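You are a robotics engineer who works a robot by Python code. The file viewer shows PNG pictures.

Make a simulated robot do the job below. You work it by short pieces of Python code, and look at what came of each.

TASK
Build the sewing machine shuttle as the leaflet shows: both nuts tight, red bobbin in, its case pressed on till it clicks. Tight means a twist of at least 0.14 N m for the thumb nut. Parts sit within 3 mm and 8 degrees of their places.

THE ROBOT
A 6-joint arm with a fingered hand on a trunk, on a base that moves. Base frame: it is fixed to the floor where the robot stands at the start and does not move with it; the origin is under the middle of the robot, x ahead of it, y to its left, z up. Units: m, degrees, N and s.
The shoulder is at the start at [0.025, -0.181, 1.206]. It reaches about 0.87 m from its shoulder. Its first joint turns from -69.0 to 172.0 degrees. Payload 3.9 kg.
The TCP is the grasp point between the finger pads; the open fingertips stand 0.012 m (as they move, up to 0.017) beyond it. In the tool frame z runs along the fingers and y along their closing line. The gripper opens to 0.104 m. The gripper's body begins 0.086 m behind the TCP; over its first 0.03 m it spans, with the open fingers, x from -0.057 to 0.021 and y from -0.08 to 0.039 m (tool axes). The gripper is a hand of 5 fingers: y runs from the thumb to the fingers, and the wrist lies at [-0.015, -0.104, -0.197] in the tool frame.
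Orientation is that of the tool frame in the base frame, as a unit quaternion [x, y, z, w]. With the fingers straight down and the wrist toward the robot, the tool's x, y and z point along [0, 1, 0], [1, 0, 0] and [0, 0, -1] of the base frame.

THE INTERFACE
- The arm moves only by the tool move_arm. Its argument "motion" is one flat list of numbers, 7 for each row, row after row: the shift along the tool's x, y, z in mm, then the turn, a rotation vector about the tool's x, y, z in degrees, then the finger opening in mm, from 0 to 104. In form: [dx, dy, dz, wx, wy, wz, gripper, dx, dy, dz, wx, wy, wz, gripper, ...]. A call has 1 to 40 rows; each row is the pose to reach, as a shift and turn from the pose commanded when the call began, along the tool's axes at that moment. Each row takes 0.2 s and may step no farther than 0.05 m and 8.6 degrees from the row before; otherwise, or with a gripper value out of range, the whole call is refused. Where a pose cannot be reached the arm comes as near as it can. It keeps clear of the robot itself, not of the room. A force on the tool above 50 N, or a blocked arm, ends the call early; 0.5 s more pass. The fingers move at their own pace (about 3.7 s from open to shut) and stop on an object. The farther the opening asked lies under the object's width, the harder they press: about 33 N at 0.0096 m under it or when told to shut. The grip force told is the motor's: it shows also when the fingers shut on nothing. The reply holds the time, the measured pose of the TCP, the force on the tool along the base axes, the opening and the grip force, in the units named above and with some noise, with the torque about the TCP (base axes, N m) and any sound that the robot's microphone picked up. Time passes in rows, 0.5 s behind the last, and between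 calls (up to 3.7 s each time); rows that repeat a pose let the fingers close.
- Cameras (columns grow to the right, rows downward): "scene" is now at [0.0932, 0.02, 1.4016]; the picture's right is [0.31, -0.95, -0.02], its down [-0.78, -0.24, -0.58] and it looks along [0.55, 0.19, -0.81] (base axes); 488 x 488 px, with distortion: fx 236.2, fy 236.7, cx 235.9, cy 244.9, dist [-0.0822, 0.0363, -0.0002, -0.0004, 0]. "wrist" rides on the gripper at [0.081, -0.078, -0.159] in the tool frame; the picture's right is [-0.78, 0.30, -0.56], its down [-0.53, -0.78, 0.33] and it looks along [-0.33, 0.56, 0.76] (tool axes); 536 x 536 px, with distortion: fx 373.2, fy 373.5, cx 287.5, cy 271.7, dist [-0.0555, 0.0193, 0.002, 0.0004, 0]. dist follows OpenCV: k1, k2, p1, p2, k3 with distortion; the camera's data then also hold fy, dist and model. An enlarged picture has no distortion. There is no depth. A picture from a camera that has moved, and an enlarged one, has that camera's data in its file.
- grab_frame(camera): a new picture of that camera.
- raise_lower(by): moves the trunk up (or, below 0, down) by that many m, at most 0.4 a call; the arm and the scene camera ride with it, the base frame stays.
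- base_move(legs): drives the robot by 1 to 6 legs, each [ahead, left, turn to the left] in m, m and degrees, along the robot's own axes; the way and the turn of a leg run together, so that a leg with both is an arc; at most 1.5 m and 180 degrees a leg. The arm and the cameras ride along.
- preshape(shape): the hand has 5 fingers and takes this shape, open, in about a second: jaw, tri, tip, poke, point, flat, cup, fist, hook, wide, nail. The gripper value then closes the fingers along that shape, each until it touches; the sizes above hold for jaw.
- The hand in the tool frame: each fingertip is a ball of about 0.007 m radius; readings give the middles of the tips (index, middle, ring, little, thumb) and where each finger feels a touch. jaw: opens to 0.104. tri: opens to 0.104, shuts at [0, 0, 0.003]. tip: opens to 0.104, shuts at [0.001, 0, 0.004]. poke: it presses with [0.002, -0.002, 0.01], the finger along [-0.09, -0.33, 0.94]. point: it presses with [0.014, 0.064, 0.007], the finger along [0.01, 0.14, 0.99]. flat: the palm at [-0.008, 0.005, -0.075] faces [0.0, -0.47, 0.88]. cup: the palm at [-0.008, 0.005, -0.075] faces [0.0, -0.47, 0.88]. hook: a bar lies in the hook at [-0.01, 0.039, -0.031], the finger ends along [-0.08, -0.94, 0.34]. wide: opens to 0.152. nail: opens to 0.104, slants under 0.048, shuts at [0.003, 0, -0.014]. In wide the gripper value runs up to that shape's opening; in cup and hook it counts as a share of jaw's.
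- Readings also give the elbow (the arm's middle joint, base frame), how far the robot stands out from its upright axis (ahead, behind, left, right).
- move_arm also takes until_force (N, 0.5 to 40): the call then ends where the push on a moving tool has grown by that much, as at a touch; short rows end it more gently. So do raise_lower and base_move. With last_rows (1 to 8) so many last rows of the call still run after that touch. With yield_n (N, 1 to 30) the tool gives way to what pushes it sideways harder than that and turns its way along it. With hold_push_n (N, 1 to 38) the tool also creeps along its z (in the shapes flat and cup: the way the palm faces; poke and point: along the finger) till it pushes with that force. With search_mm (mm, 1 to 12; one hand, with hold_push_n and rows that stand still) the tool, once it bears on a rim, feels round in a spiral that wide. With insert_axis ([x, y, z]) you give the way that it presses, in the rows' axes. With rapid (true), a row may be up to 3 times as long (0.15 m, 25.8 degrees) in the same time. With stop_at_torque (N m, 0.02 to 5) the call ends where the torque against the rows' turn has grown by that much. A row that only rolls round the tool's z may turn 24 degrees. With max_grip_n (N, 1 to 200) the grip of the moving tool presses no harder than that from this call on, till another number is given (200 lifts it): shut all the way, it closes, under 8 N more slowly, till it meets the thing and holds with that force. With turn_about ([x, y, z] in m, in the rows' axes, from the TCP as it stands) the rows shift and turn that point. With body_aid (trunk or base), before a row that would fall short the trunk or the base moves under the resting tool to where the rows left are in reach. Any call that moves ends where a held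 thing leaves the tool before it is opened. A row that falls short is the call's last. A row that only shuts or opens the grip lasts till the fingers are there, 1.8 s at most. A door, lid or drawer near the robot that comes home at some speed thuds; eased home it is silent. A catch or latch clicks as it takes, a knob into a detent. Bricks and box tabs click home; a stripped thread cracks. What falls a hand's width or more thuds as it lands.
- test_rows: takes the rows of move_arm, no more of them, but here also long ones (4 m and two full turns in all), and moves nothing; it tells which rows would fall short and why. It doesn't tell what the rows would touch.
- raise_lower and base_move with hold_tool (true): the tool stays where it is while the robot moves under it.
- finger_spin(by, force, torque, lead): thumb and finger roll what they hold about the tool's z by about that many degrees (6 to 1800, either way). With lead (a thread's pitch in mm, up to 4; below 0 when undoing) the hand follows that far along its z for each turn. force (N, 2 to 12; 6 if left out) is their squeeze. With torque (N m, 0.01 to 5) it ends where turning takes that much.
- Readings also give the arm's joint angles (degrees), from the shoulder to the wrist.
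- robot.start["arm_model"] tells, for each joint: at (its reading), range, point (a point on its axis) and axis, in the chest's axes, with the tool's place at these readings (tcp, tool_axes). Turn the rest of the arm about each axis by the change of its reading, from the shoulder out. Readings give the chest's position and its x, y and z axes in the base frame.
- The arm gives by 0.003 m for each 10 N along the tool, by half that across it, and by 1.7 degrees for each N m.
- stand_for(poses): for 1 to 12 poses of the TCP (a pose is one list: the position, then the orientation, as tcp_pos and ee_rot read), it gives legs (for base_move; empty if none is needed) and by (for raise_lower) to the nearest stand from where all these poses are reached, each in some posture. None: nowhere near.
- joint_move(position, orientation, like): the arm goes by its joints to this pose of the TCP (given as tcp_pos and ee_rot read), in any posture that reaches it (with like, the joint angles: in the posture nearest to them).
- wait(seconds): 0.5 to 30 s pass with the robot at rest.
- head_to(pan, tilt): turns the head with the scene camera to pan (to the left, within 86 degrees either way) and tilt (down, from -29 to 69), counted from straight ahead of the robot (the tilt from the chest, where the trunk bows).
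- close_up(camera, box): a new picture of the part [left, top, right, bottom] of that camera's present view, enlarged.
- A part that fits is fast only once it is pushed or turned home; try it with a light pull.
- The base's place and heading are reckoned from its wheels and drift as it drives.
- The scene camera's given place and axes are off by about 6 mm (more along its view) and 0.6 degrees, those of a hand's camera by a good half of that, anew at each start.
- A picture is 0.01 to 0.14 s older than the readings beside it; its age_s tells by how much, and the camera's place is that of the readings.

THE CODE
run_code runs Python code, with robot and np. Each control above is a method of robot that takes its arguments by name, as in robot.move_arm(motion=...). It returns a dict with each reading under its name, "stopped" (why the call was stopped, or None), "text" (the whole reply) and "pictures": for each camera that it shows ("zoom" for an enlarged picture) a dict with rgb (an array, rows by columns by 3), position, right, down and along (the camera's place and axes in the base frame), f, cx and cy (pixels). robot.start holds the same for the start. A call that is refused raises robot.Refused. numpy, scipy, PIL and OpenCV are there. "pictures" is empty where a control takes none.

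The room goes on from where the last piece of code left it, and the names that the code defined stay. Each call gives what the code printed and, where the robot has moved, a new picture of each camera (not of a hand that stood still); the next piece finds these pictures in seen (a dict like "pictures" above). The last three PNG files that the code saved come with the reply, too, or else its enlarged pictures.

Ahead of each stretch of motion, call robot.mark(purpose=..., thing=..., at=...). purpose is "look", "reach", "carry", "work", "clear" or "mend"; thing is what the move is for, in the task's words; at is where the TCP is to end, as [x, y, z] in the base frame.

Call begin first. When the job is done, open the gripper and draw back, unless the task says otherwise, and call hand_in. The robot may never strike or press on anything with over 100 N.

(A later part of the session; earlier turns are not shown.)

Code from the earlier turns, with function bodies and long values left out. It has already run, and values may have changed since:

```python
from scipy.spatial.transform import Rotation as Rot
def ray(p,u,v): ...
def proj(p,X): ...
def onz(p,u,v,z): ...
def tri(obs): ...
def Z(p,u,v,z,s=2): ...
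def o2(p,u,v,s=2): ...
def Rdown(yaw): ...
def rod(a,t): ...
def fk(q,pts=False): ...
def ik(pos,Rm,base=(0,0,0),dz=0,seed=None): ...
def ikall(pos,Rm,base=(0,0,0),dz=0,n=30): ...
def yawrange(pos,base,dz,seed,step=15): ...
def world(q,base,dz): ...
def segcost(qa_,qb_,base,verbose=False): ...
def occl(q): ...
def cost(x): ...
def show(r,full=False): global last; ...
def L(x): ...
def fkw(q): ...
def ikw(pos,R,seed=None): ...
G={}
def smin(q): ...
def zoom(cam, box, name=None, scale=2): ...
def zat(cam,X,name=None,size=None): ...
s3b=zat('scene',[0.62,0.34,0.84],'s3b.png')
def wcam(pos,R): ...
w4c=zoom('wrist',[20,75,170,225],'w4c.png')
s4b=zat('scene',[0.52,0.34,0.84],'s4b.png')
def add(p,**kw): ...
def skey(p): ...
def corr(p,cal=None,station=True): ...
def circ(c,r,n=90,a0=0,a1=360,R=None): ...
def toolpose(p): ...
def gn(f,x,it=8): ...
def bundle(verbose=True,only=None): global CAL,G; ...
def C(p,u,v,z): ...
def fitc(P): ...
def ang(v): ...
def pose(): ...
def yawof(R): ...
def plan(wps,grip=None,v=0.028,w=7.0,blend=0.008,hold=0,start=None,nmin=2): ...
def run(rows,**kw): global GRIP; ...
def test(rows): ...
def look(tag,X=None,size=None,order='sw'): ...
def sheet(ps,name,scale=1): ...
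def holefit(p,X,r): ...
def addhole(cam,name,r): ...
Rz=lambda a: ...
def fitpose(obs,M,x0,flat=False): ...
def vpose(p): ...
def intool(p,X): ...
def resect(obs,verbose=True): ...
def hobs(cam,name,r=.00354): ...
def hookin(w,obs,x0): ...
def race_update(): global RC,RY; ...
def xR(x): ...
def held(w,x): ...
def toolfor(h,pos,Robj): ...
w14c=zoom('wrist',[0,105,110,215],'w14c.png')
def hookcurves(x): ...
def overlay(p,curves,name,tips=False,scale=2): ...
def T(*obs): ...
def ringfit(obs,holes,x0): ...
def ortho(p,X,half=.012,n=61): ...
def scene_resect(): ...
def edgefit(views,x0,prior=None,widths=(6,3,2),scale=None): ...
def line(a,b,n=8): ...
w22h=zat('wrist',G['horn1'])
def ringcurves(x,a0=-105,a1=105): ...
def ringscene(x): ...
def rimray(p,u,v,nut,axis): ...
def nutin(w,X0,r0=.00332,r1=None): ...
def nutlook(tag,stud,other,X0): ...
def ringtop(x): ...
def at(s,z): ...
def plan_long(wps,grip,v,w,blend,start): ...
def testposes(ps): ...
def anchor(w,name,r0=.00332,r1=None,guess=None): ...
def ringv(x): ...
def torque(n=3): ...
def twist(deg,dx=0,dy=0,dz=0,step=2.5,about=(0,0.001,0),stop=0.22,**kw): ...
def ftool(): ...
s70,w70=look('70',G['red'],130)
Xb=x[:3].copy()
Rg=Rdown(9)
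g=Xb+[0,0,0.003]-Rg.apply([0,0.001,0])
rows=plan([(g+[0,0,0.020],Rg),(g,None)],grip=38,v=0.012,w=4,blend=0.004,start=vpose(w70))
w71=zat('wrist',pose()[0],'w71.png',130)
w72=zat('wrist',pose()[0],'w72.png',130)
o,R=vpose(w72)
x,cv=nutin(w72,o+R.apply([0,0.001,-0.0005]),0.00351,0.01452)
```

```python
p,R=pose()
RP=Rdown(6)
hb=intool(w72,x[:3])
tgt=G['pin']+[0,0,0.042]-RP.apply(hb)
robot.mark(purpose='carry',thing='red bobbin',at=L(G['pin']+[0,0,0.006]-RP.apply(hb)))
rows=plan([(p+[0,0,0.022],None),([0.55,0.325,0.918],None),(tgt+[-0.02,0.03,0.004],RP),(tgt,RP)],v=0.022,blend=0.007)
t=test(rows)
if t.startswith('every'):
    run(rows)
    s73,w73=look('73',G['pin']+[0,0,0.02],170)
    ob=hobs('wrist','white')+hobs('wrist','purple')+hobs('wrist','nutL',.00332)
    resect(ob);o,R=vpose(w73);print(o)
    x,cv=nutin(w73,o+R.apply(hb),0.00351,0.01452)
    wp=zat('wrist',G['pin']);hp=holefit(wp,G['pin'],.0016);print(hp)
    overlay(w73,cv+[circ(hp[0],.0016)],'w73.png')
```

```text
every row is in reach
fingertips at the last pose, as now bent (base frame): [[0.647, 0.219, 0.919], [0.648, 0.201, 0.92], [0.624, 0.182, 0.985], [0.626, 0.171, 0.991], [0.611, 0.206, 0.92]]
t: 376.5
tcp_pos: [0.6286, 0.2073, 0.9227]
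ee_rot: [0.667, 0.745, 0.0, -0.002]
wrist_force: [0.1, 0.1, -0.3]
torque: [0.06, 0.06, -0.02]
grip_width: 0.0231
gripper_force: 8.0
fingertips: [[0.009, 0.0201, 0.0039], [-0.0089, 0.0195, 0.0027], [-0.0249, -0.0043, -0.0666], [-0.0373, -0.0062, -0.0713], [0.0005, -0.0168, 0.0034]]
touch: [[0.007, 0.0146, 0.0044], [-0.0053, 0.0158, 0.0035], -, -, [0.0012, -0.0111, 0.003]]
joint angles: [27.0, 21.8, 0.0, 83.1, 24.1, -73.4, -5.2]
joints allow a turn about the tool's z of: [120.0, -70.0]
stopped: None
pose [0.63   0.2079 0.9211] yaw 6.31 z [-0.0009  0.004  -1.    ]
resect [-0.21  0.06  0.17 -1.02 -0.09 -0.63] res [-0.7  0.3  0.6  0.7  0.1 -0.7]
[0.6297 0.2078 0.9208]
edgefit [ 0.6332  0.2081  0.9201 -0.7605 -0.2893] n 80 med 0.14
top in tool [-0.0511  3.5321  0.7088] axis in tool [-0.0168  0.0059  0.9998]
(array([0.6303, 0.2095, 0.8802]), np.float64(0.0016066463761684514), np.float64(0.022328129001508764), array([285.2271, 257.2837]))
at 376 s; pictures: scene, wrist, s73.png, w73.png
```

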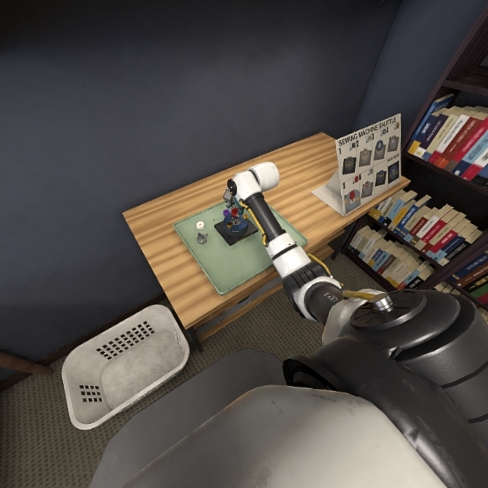

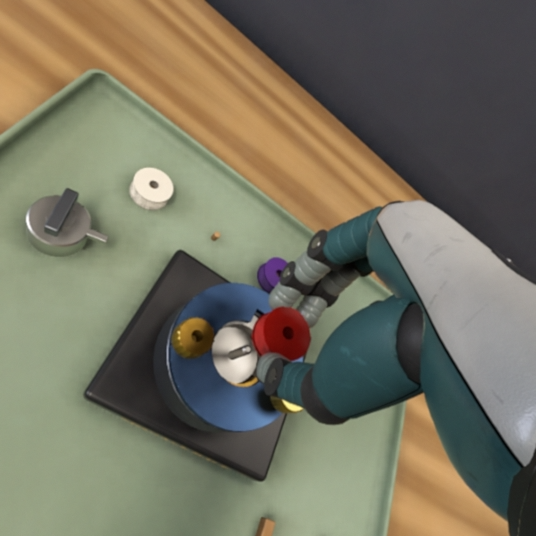

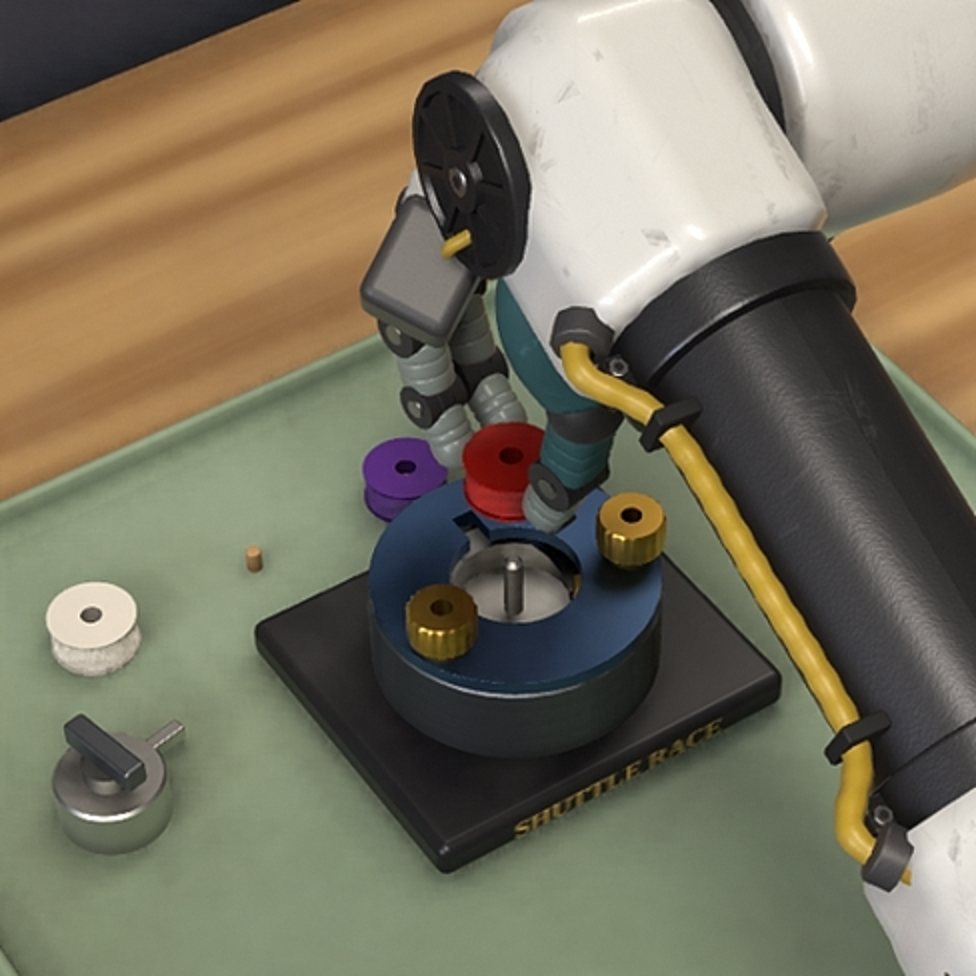

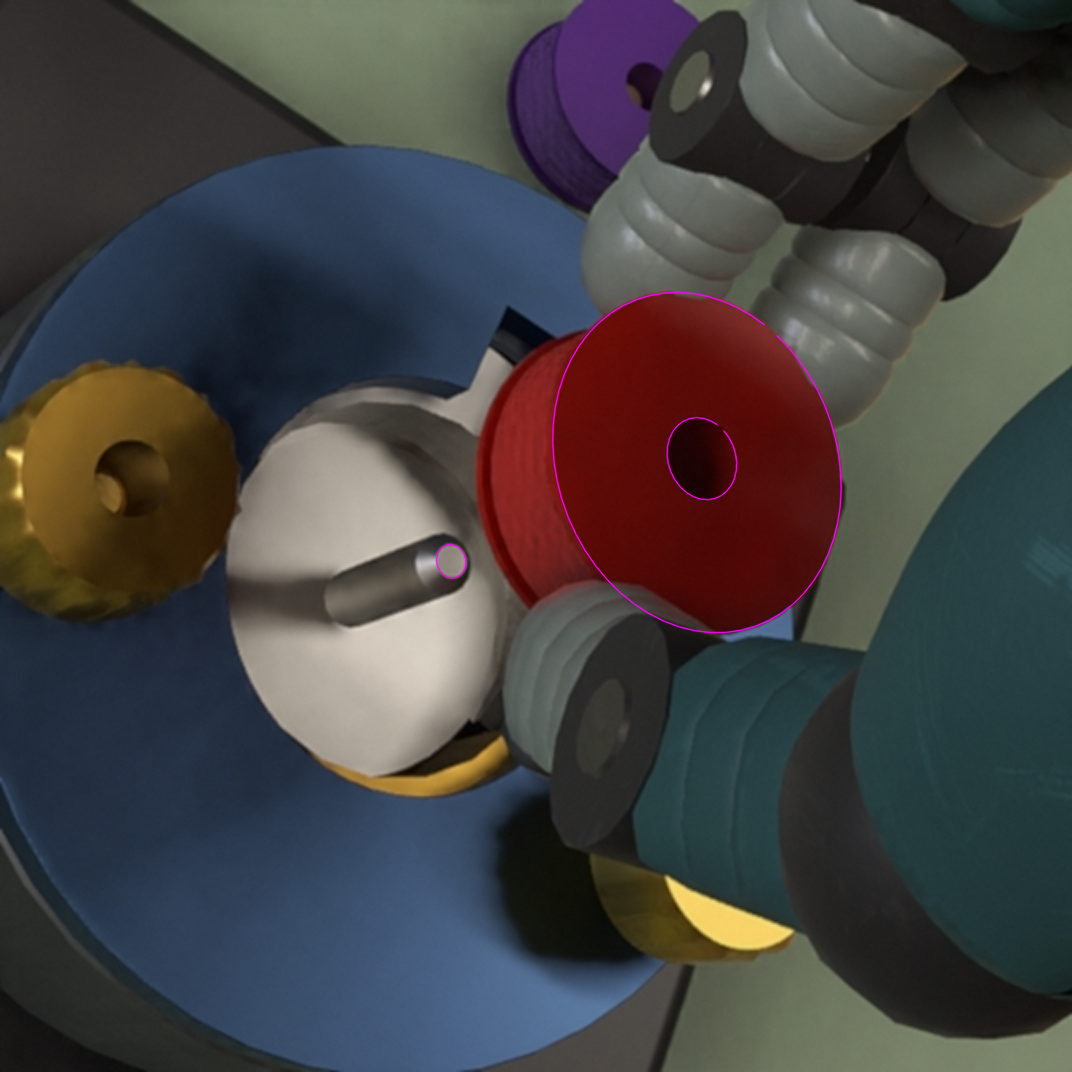

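```python
ob=hobs('scene','white')+hobs('scene','purple')+hobs('scene','nutL',.00332)+hobs('scene','nutR',.00332)
resect(ob)
hs=holefit(s73,hp[0],.0016);hb2=holefit(s73,x[:3],.00351)
print(hs,hb2)
uvw=proj(corr(w73),x[:3])
print('bob',T((s73,*(hb2[3]*2+0.5)),(w73,*(uvw*2+0.5))))
print('pin',T((s73,*(hs[3]*2+0.5)),(wp,*(hp[3]*2+0.5))))
w73c=zat('wrist',np.array([0.643,0.34,0.845]),'w73c.png',110)
s73c=zat('scene',np.array([0.643,0.34,0.845]))
wn=zat('wrist',G['nutL']);xn,_=nutin(wn,G['nutL'])
```

```text
bad white 0.0032431330999317448 0.12204112282058772
bad purple 0.003234435249760623 0.15123439936703237
bad nutL 0.0030633671000749826 0.16705760054381502
resect [ 0.02  0.    0.   -0.01  0.02  0.  ] res [0. 0.]
(array([0.629 , 0.2109, 0.8802]), np.float64(0.0015678685755239573), np.float64(0.056995407252831136), array([255.5339, 281.2975])) (array([0.6339, 0.2082, 0.9201]), np.float64(0.0034354936715318835), np.float64(0.17459022881195888), array([255.106 , 227.4341]))
bob [0.632  0.2091 0.9221]
pin [0.6321 0.2087 0.8766]
edgefit [ 0.6151  0.2422  0.8897 -0.6217 -0.0403] n 81 med 0.26
top in tool [ 35.773  -10.6711  31.2252] axis in tool [-0.0139  0.0018  0.9999]
at 376 s; pictures: w73c.png
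```

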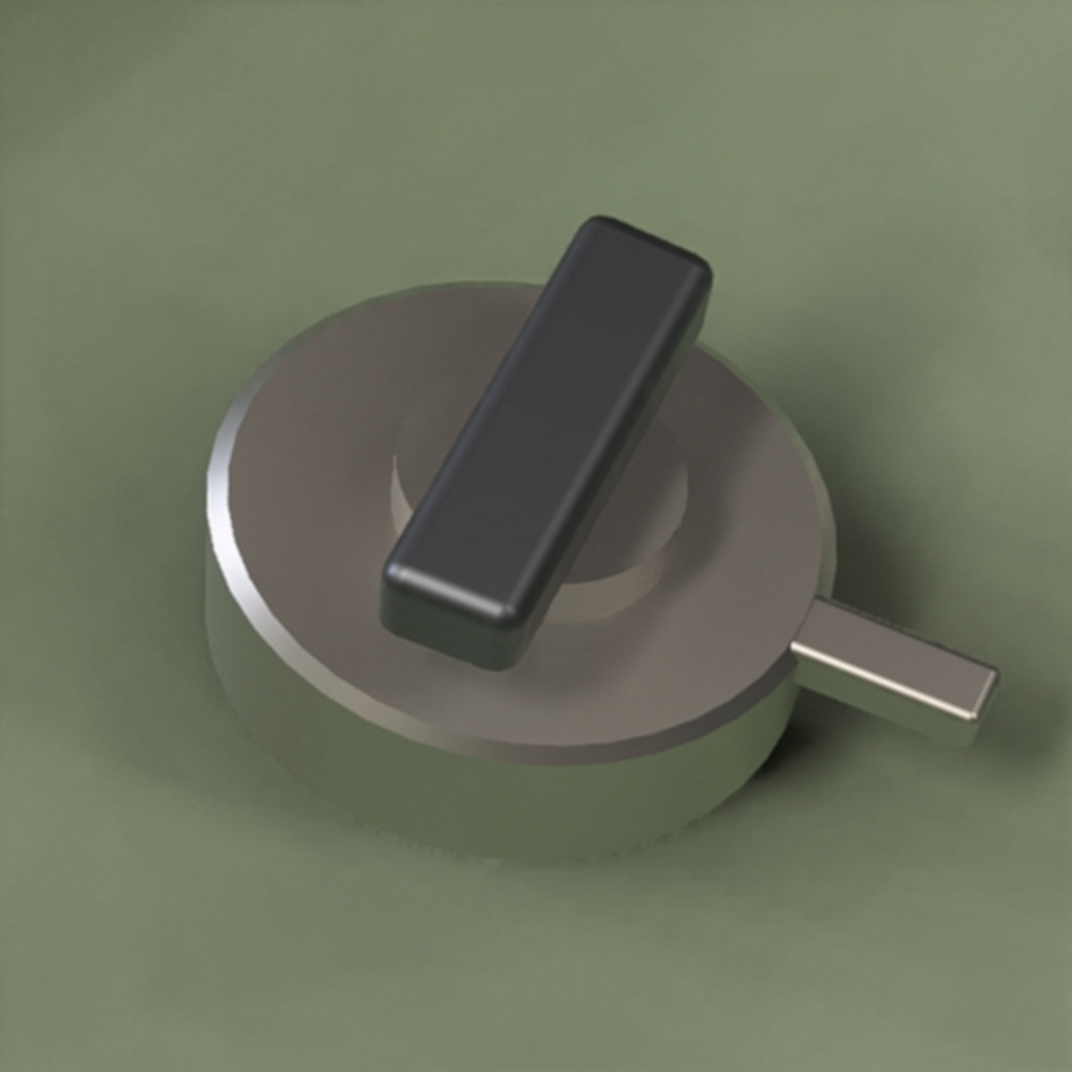

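```python
PIN=np.array([0.6307,0.2093,0.8802]);BH=0.0126
h=held(w73,np.r_[x,0])
g,Rg=toolfor(h,PIN+[0,0,BH+0.0025],Rot.identity())
rows=plan([(g+[0,0,0.01],Rg),(g,None)],v=0.008,w=2,blend=0.003,start=vpose(w73))
run(rows,until_force=2)
def boblook(tag):
    w=zat('wrist',pose()[0]+[0,0.012,-0.005],f'w{tag}.png',190)
    ob=hobs('wrist','white')+hobs('wrist','nutL',.00332)
    resect(ob);o,R=vpose(w);print(o)
    wn=zat('wrist',G['nutL']);xn,_=nutin(wn,G['nutL'])
    wb=zat('wrist',o+R.apply(h[0]),None,110)
    x,cv=nutin(wb,o+R.apply(h[0]),0.00351,0.01452)
    bot=x[:3]+xR(np.r_[x,0]).apply([0,0,-BH])
    print('bottom off',(bot-PIN)*1000,'nut off',(xn[:3]-G['nutL'])*1000)
    overlay(w,cv,f'w{tag}.png');return w,x,bot
w74,x,bot=boblook('74')
```

```text
t: 378.2
tcp_pos: [0.6258, 0.2095, 0.8975]
ee_rot: [0.667, 0.745, 0.004, -0.008]
wrist_force: [-0.3, -0.5, 0.6]
torque: [0.01, -0.01, 0.02]
grip_width: 0.0243
gripper_force: 8.7
fingertips: [[0.009, 0.0201, 0.0039], [-0.0089, 0.0195, 0.0027], [-0.0249, -0.0043, -0.0666], [-0.0373, -0.0062, -0.0713], [0.0007, -0.0173, 0.0015]]
touch: [[0.0067, 0.015, 0.0044], [-0.0063, 0.0153, 0.0025], -, -, [0.0008, -0.0121, 0.0037]]
joint angles: [25.8, 21.3, 0.0, 80.6, 24.6, -70.2, -6.1]
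joints allow a turn about the tool's z of: [120.0, -60.0]
stopped: None
pose [0.6259 0.21   0.8972] yaw 6.3 z [-0.0071  0.0172 -0.9998]
resect [ 0.67 -0.27  1.41 -0.39  0.12 -0.62] res [-0.2  0.4  0.2 -0.3]
[0.6271 0.2092 0.8966]
edgefit [ 0.6152  0.2422  0.8895  0.055  -0.1853] n 84 med 0.19
top in tool [34.0589 -8.1392  7.6694] axis in tool [-0.0164  0.0093  0.9998]
edgefit [0.6304 0.2095 0.8964 0.3369 0.671 ] n 75 med 0.2
top in tool [-0.0749  3.3562  0.1282] axis in tool [-0.0098 -0.005   0.9999]
bottom off [-0.4378  0.2445  3.6087] nut off [-0.0699  0.0319  0.0867]
at 378 s; pictures: scene, wrist, w74.png
```

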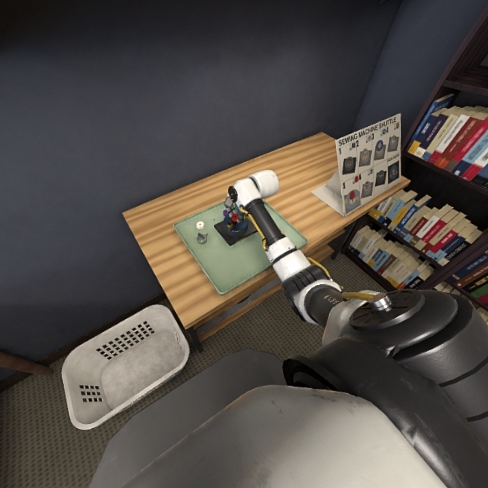

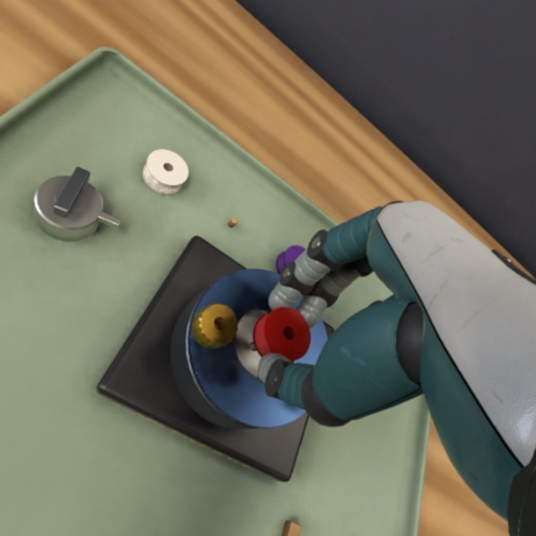

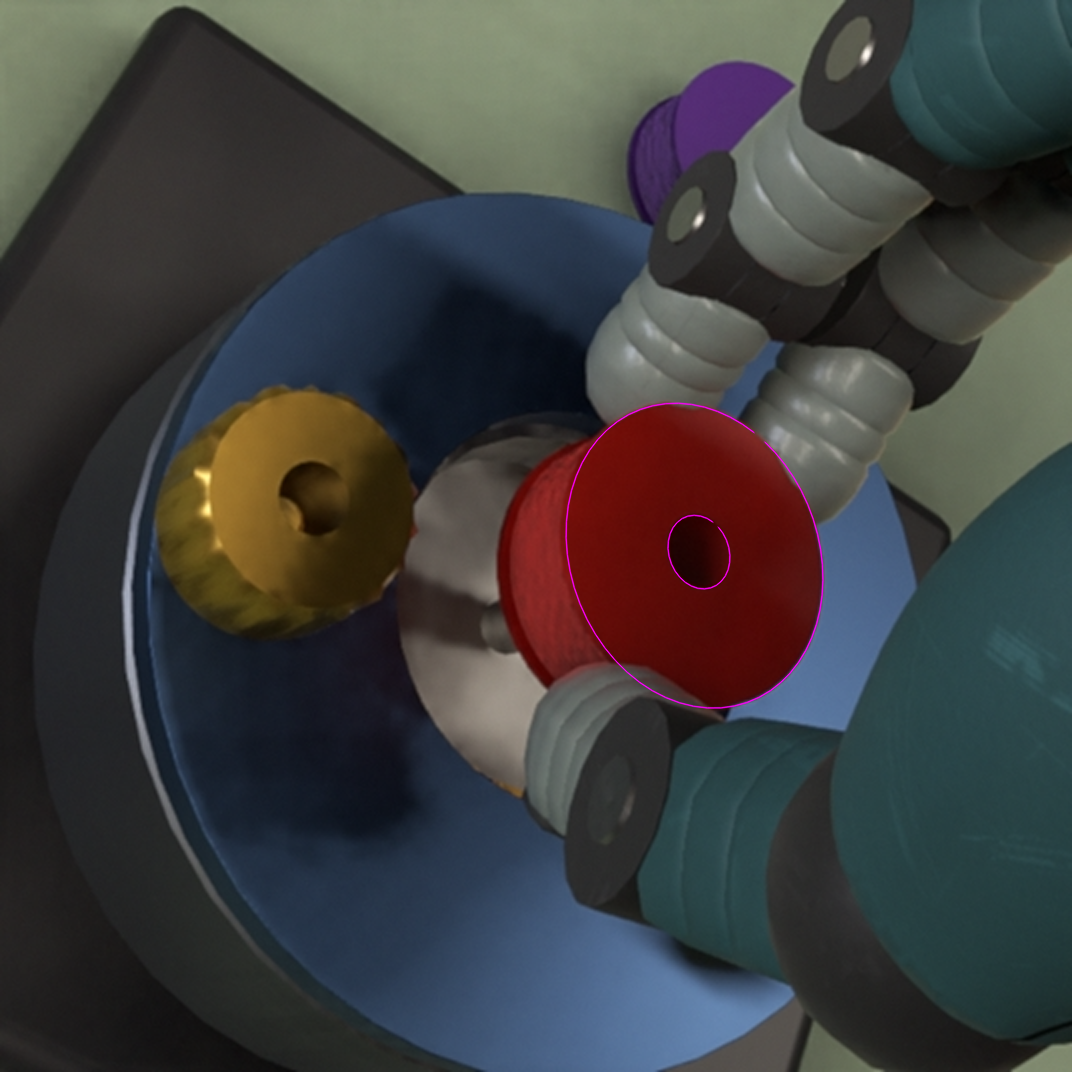

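```python
o,R=vpose(w74)
rows=plan([(o+[0.0002,-0.0001,-0.0094],None)],v=0.0025,start=(o,R))
run(rows,until_force=2)
w75,x,bot=boblook('75')
```

```text
t: 379.7
tcp_pos: [0.6258, 0.2101, 0.8876]
ee_rot: [0.667, 0.745, 0.004, -0.008]
wrist_force: [-0.3, -0.9, 0.0]
torque: [0.02, 0.02, -0.01]
grip_width: 0.0245
gripper_force: 8.1
fingertips: [[0.009, 0.0201, 0.0039], [-0.0089, 0.0195, 0.0027], [-0.0249, -0.0043, -0.0666], [-0.0373, -0.0062, -0.0713], [0.0007, -0.0173, 0.0015]]
touch: [[0.0074, 0.0151, 0.0037], [-0.0063, 0.0151, 0.0032], -, -, [0.0017, -0.0121, 0.0019]]
joint angles: [25.5, 21.0, 0.0, 79.3, 24.5, -68.6, -6.6]
joints allow a turn about the tool's z of: [110.0, -60.0]
stopped: None
pose [0.6258 0.2084 0.8868] yaw 6.34 z [-0.0069  0.0163 -0.9998]
resect [-0.27 -0.86  1.16 -0.16 -0.05 -0.29] res [-0.1  0.3  0.  -0.3]
[0.6269 0.2088 0.8861]
edgefit [ 0.6153  0.2422  0.8893  0.1551 -0.2483] n 85 med 0.19
top in tool [34.5075 -7.8867 -2.6258] axis in tool [-0.0145  0.0101  0.9998]
edgefit [0.6301 0.2092 0.8864 0.3921 0.9986] n 74 med 0.21
top in tool [ 0.0539  3.203  -0.3382] axis in tool [-0.008  -0.011   0.9999]
bottom off [-0.841   0.009  -6.3877] nut off [ 0.0261 -0.0191 -0.0952]
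at 380 s; pictures: scene, wrist, w75.png
```

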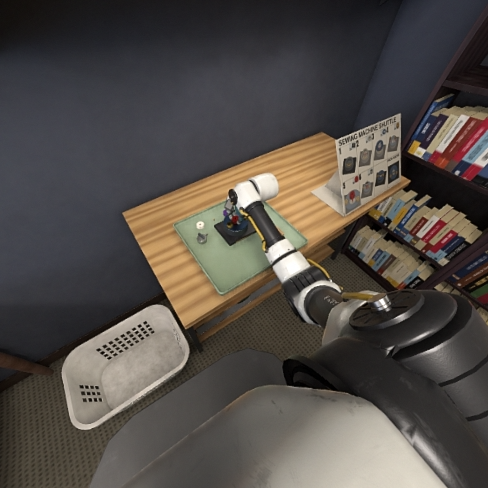

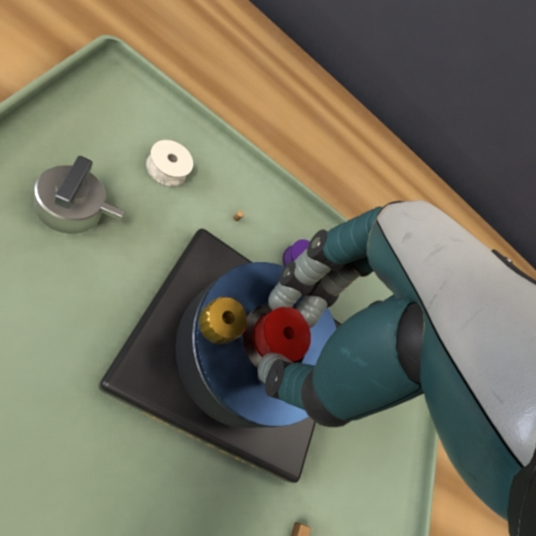

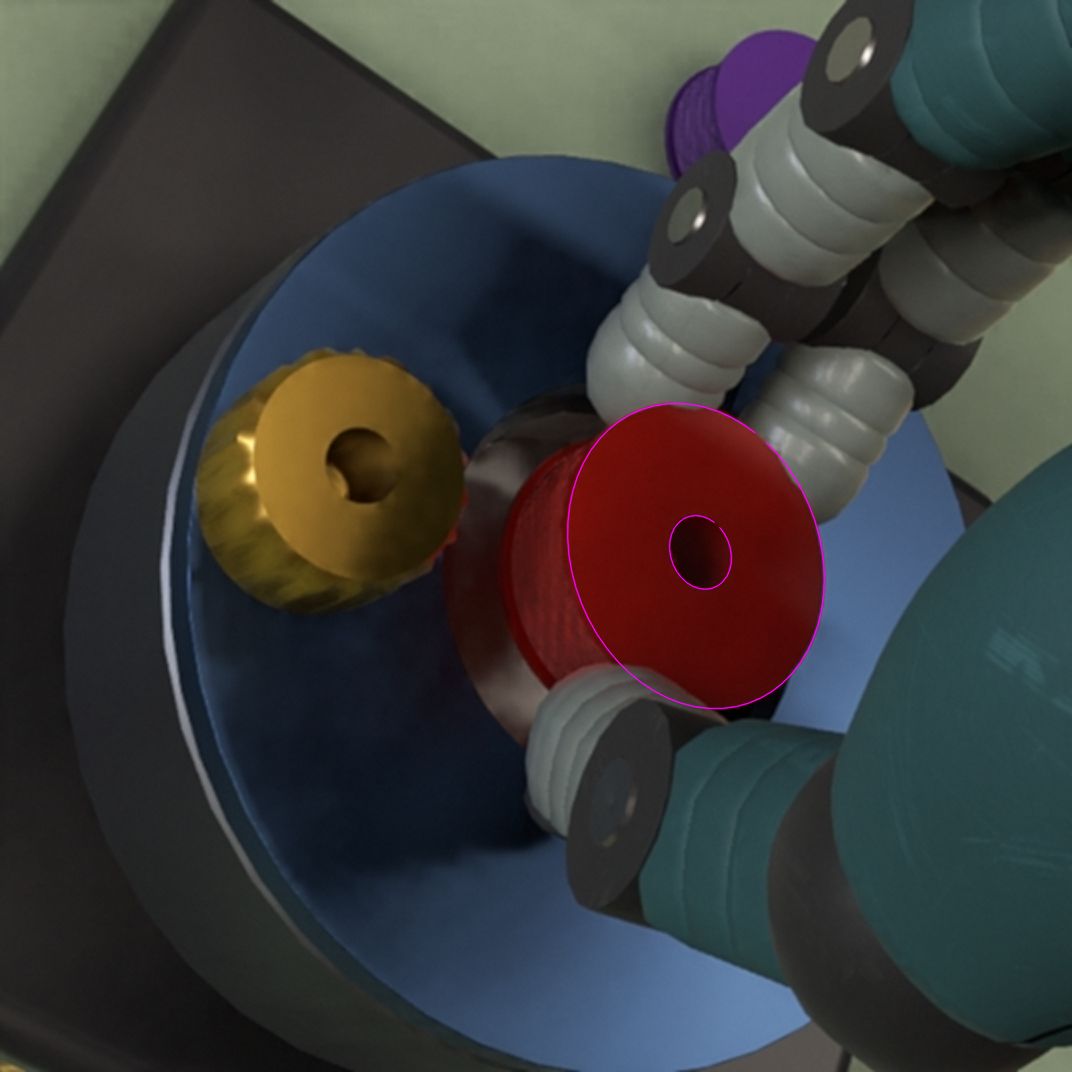

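```python
w75c=zat('wrist',np.array([0.643,0.34,0.845]),None,110)
robot.mark(purpose='clear',thing='red bobbin',at=[0.627,0.209,0.92])
run([[0,0,-0.5,0,0,0,31],[0,0,-0.5,0,0,0,31]])
w76=zat('wrist',PIN+[0,0.005,-0.008],'w76.png',170)
from PIL import Image
def crop(p,X,half=0.04,size=520):
    c=corr(p);u,v=proj(c,X);d=np.linalg.norm(np.array(c['position'])-X);r=c['f']*half/d
    return Image.fromarray(p['rgb']).crop((int(u-r),int(v-r),int(u+r),int(v+r))).resize((size,size),Image.BICUBIC)
Xc=np.array([0.643,0.34,0.845])
ps=[w4c,w14c,w22h,s3b,s4b,w75c]
im=Image.new('RGB',(1560,1040))
for i,p in enumerate(ps):
    im.paste(crop(p,Xc,0.033),(i%3*520,i//3*520));d=np.array(p['position'])-Xc;print(i,ang(d),np.degrees(np.arctan2(d[2],np.hypot(*d[:2]))),np.linalg.norm(d))
im.save('cases.png')
```

```text
t: 381.0
tcp_pos: [0.6264, 0.2098, 0.888]
ee_rot: [0.667, 0.745, 0.004, -0.008]
wrist_force: [0.8, -0.4, -1.2]
torque: [-0.02, 0.01, 0.0]
grip_width: 0.0319
gripper_force: 0.1
fingertips: [[0.0083, 0.0233, 0.0032], [-0.009, 0.0226, 0.0034], [-0.0241, -0.006, -0.0594], [-0.0377, -0.0088, -0.0638], [0.0005, -0.0232, 0.0034]]
joint angles: [25.6, 20.9, 0.0, 79.3, 24.4, -68.8, -6.6]
joints allow a turn about the tool's z of: [120.0, -60.0]
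stopped: None
pose [0.6259 0.2114 0.8881] yaw 6.34 z [-0.0064  0.0161 -0.9998]
0 -127.11553721058472 57.428412558491466 0.34661594019894704
1 -176.8227989711041 52.65028445151273 0.1992584753529948
2 -48.104525909264325 78.83571303647796 0.21578347944177748
3 170.9582205885207 52.727329360888014 0.8321578996801029
4 170.86458484382734 52.86604897261572 0.8305044069720522
5 -148.7333538988745 59.35471608093027 0.23548844982291606
at 381 s; pictures: scene, wrist, w76.png, cases.png
```

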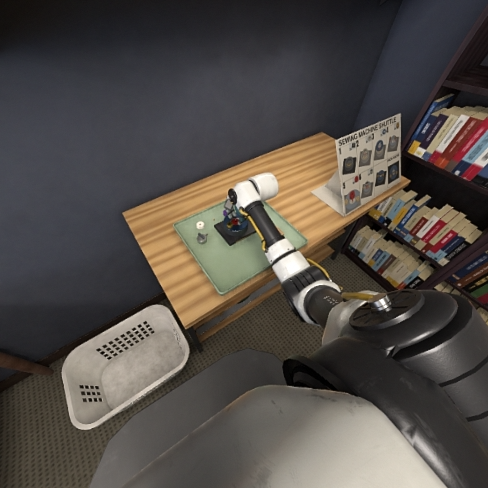

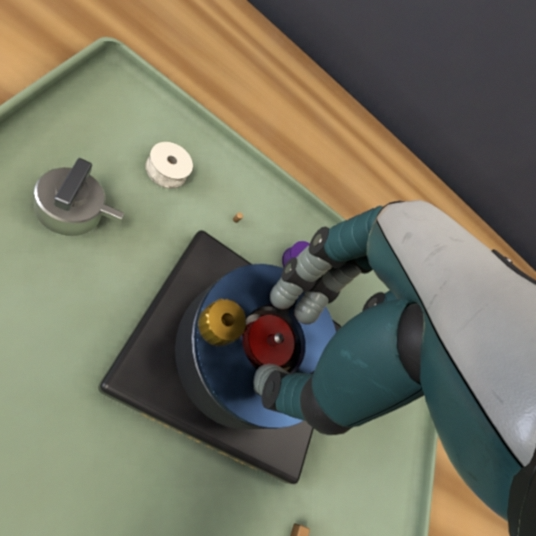

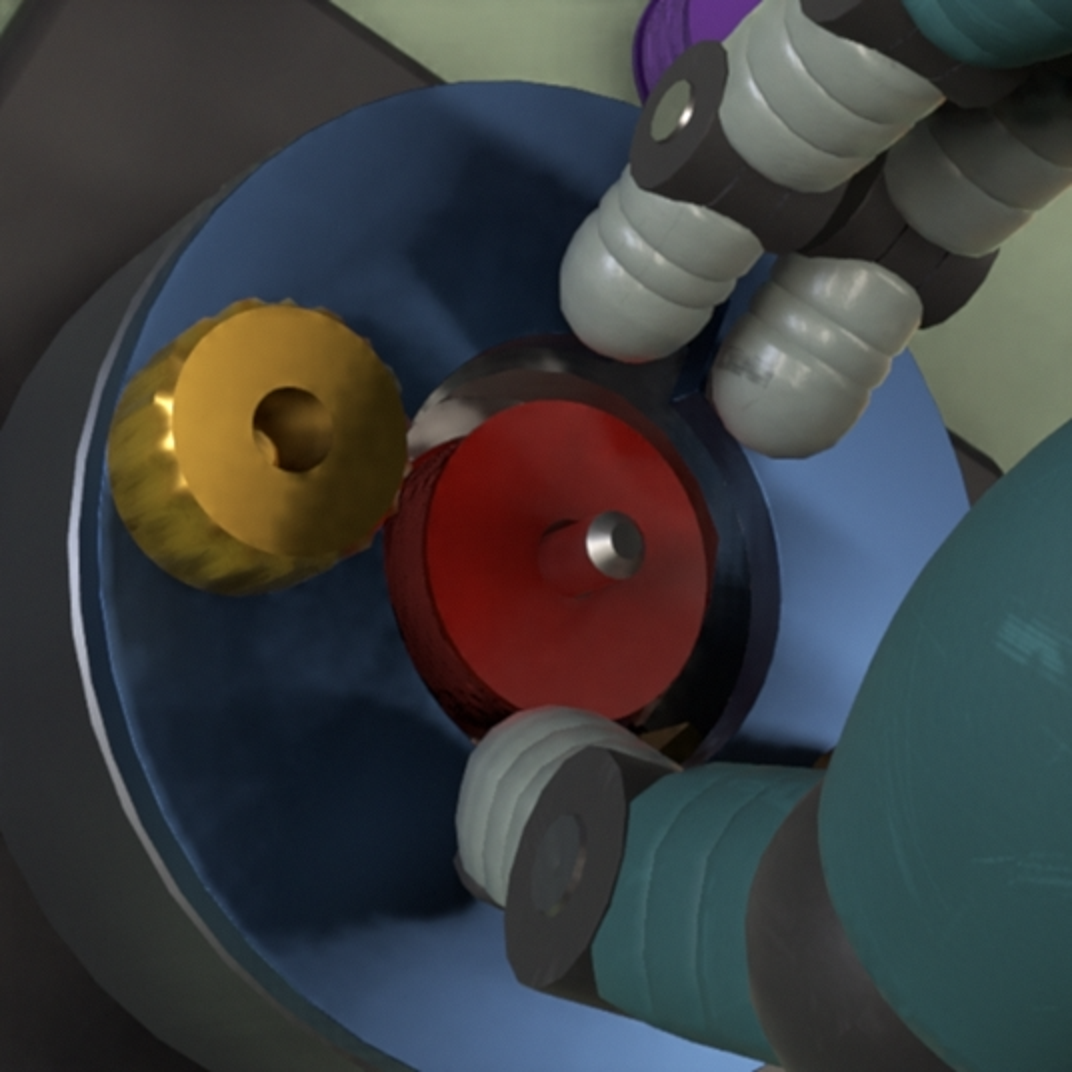

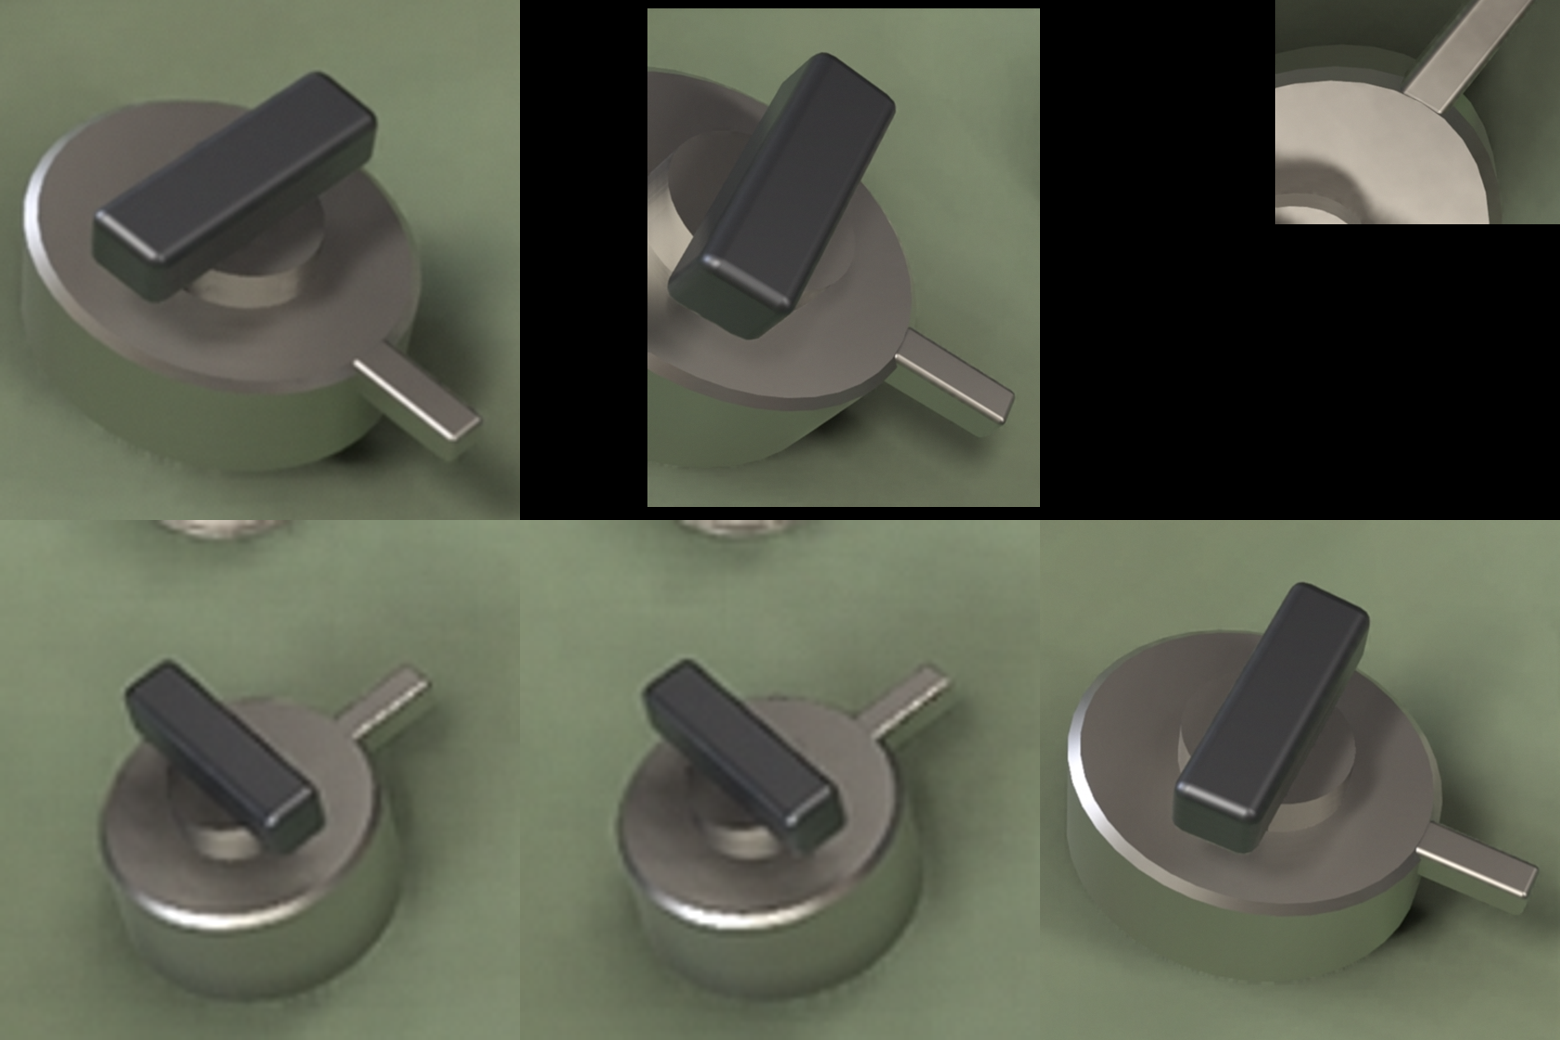

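```python
ob=hobs('wrist','white')+hobs('wrist','nutL',.00332);resect(ob)
xb=edgefit([(w76,lambda x:[circ(x[:3],.01452,70,-140,170)])],np.r_[C(w76,570,560,0.8706)],widths=(6,3,2),scale=[.001]*3)
print('pin',holefit(w76,C(w76,622,541,.8802),.0016))
zt=0.8435
P=np.array([C(w73c,u,v,zt) for u,v in [(229,490),(530,745),(821,560),(300,640),(500,291)]]);c0,r0,_=fitc(P);print(c0,r0)
c0,r0,sd,_=holefit(w73c,c0,r0);print(c0,r0,sd)
print(holefit(w75c,c0,r0)[:3],holefit(w4c,c0,r0)[:3])
for z in [0.846,0.847,0.848,0.849]:
    P=np.array([C(w73c,u,v,z) for u,v in [(397,470),(688,495),(575,583),(440,377)]]);print(z,fitc(P))
for z in [0.858,0.860,0.862,0.864]:
    P=np.array([C(w73c,u,v,z) for u,v in [(592,212),(716,263),(522,620),(382,566)]]);print(z,P.mean(0),np.linalg.norm(P-np.roll(P,1,0),axis=1)*1000,ang(P[0]+P[1]-P[2]-P[3]))
P=np.array([C(w73c,u,v,zt) for u,v in [(999,671),(976,720),(793,648),(820,597)]]);print(P-c0,np.linalg.norm(P-c0,axis=1),ang(P[0]+P[1]-2*c0))
```

```text
resect [ 1.57  0.13  1.8  -0.64  0.53 -0.59] res [-0.1  0.5  0.2 -0.3]
edgefit [0.6297 0.2099 0.8715] n 60 med 0.1
pin (array([0.6299, 0.2093, 0.8802]), np.float64(0.001692308284329586), np.float64(0.058298314144594736), array([313.9794, 269.7417]))
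[0.6426 0.3438 0.8435] 0.016444497715199048
[0.6425 0.3444 0.8435] 0.01701280523181308 0.3024373060752862
(array([0.643 , 0.3439, 0.8435]), np.float64(0.01674861177184281), np.float64(0.1368012479812531)) (array([0.642 , 0.3434, 0.8435]), np.float64(0.017483722511620375), np.float64(0.21938120455114896))
0.846 (array([0.6444, 0.345 , 0.846 ]), np.float64(0.008192738084185506), np.float64(0.05098453905661679))
0.847 (array([0.6439, 0.3447, 0.847 ]), np.float64(0.008157827658370543), np.float64(0.05076728666186117))
0.848 (array([0.6435, 0.3444, 0.848 ]), np.float64(0.008122917232562697), np.float64(0.050550034267117225))
0.849 (array([0.643 , 0.3442, 0.849 ]), np.float64(0.008088006806734606), np.float64(0.05033278187221845))
0.858 [0.6426 0.3439 0.858 ] [28.3342  7.3425 28.5481  7.6739] 16.982842966647347
0.86 [0.6417 0.3433 0.86  ] [28.0798  7.2766 28.2917  7.605 ] 16.98284296664739
0.862 [0.6408 0.3427 0.862 ] [27.8253  7.2106 28.0353  7.5361] 16.982842966647397
0.864 [0.6399 0.3422 0.864 ] [27.5708  7.1447 27.7789  7.4671] 16.98284296664727
[[ 0.0105 -0.0273  0.    ]
 [ 0.0065 -0.0285  0.    ]
 [ 0.0029 -0.0171  0.    ]
 [ 0.0071 -0.0159  0.    ]] [0.0292 0.0292 0.0174 0.0174] -73.10030126762683
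at 381 s; pictures: 814_zoom.png, 816_zoom.png
```

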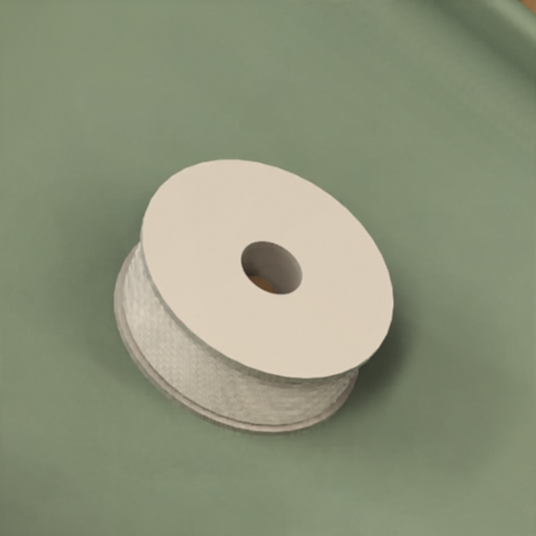

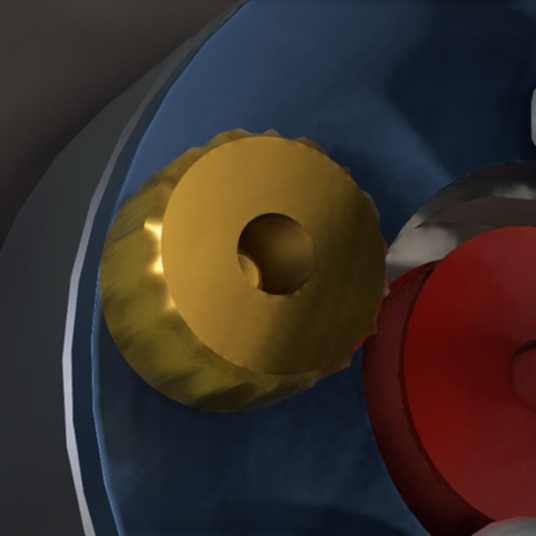

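```python
CASE=np.array([0.6426,0.3438,0.8435]);CY=-73.05
p,R=pose()
Rg=Rdown(CY)
tgt=np.r_[CASE[:2],0.880]
robot.mark(purpose='reach',thing='bobbin case',at=[0.6426,0.3438,0.859])
rows=plan([(p+[0,0,0.034],None),([0.638,0.315,0.918],Rdown(-62)),(tgt+[0,0,0.014],Rg),(tgt,None)],grip=lambda s:31 if s<0.2 else 20,v=0.02,w=7,blend=0.004)
t=test(rows)
if t.startswith('every'):
    run(rows)
    w77=zat('wrist',CASE+[0,0,0.005],'w77.png',140)
    s77=zat('scene',PIN,'s77.png')
```

```text
every row is in reach
fingertips at the last pose, as now bent (base frame): [[0.659, 0.322, 0.877], [0.641, 0.318, 0.878], [0.618, 0.34, 0.939], [0.606, 0.338, 0.945], [0.637, 0.364, 0.878]]
t: 384.9
tcp_pos: [0.6422, 0.3417, 0.8815]
ee_rot: [0.989, 0.146, 0.0, 0.0]
wrist_force: [0.2, -0.9, -0.4]
torque: [0.02, -0.02, -0.03]
grip_width: 0.0201
gripper_force: 0.1
fingertips: [[0.0094, 0.0176, 0.0038], [-0.0089, 0.0173, 0.0039], [-0.025, -0.0075, -0.0547], [-0.0371, -0.0078, -0.0621], [0.0005, -0.0177, 0.0036]]
joint angles: [41.6, -9.3, 0.0, 46.5, -44.0, -84.5, 85.8]
joints allow a turn about the tool's z of: [20.0, -150.0]
stopped: None
pose [0.6431 0.3418 0.8802] yaw -73.24 z [-0.002  -0.0023 -1.    ]
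at 385 s; pictures: scene, wrist, w77.png, s77.png
```

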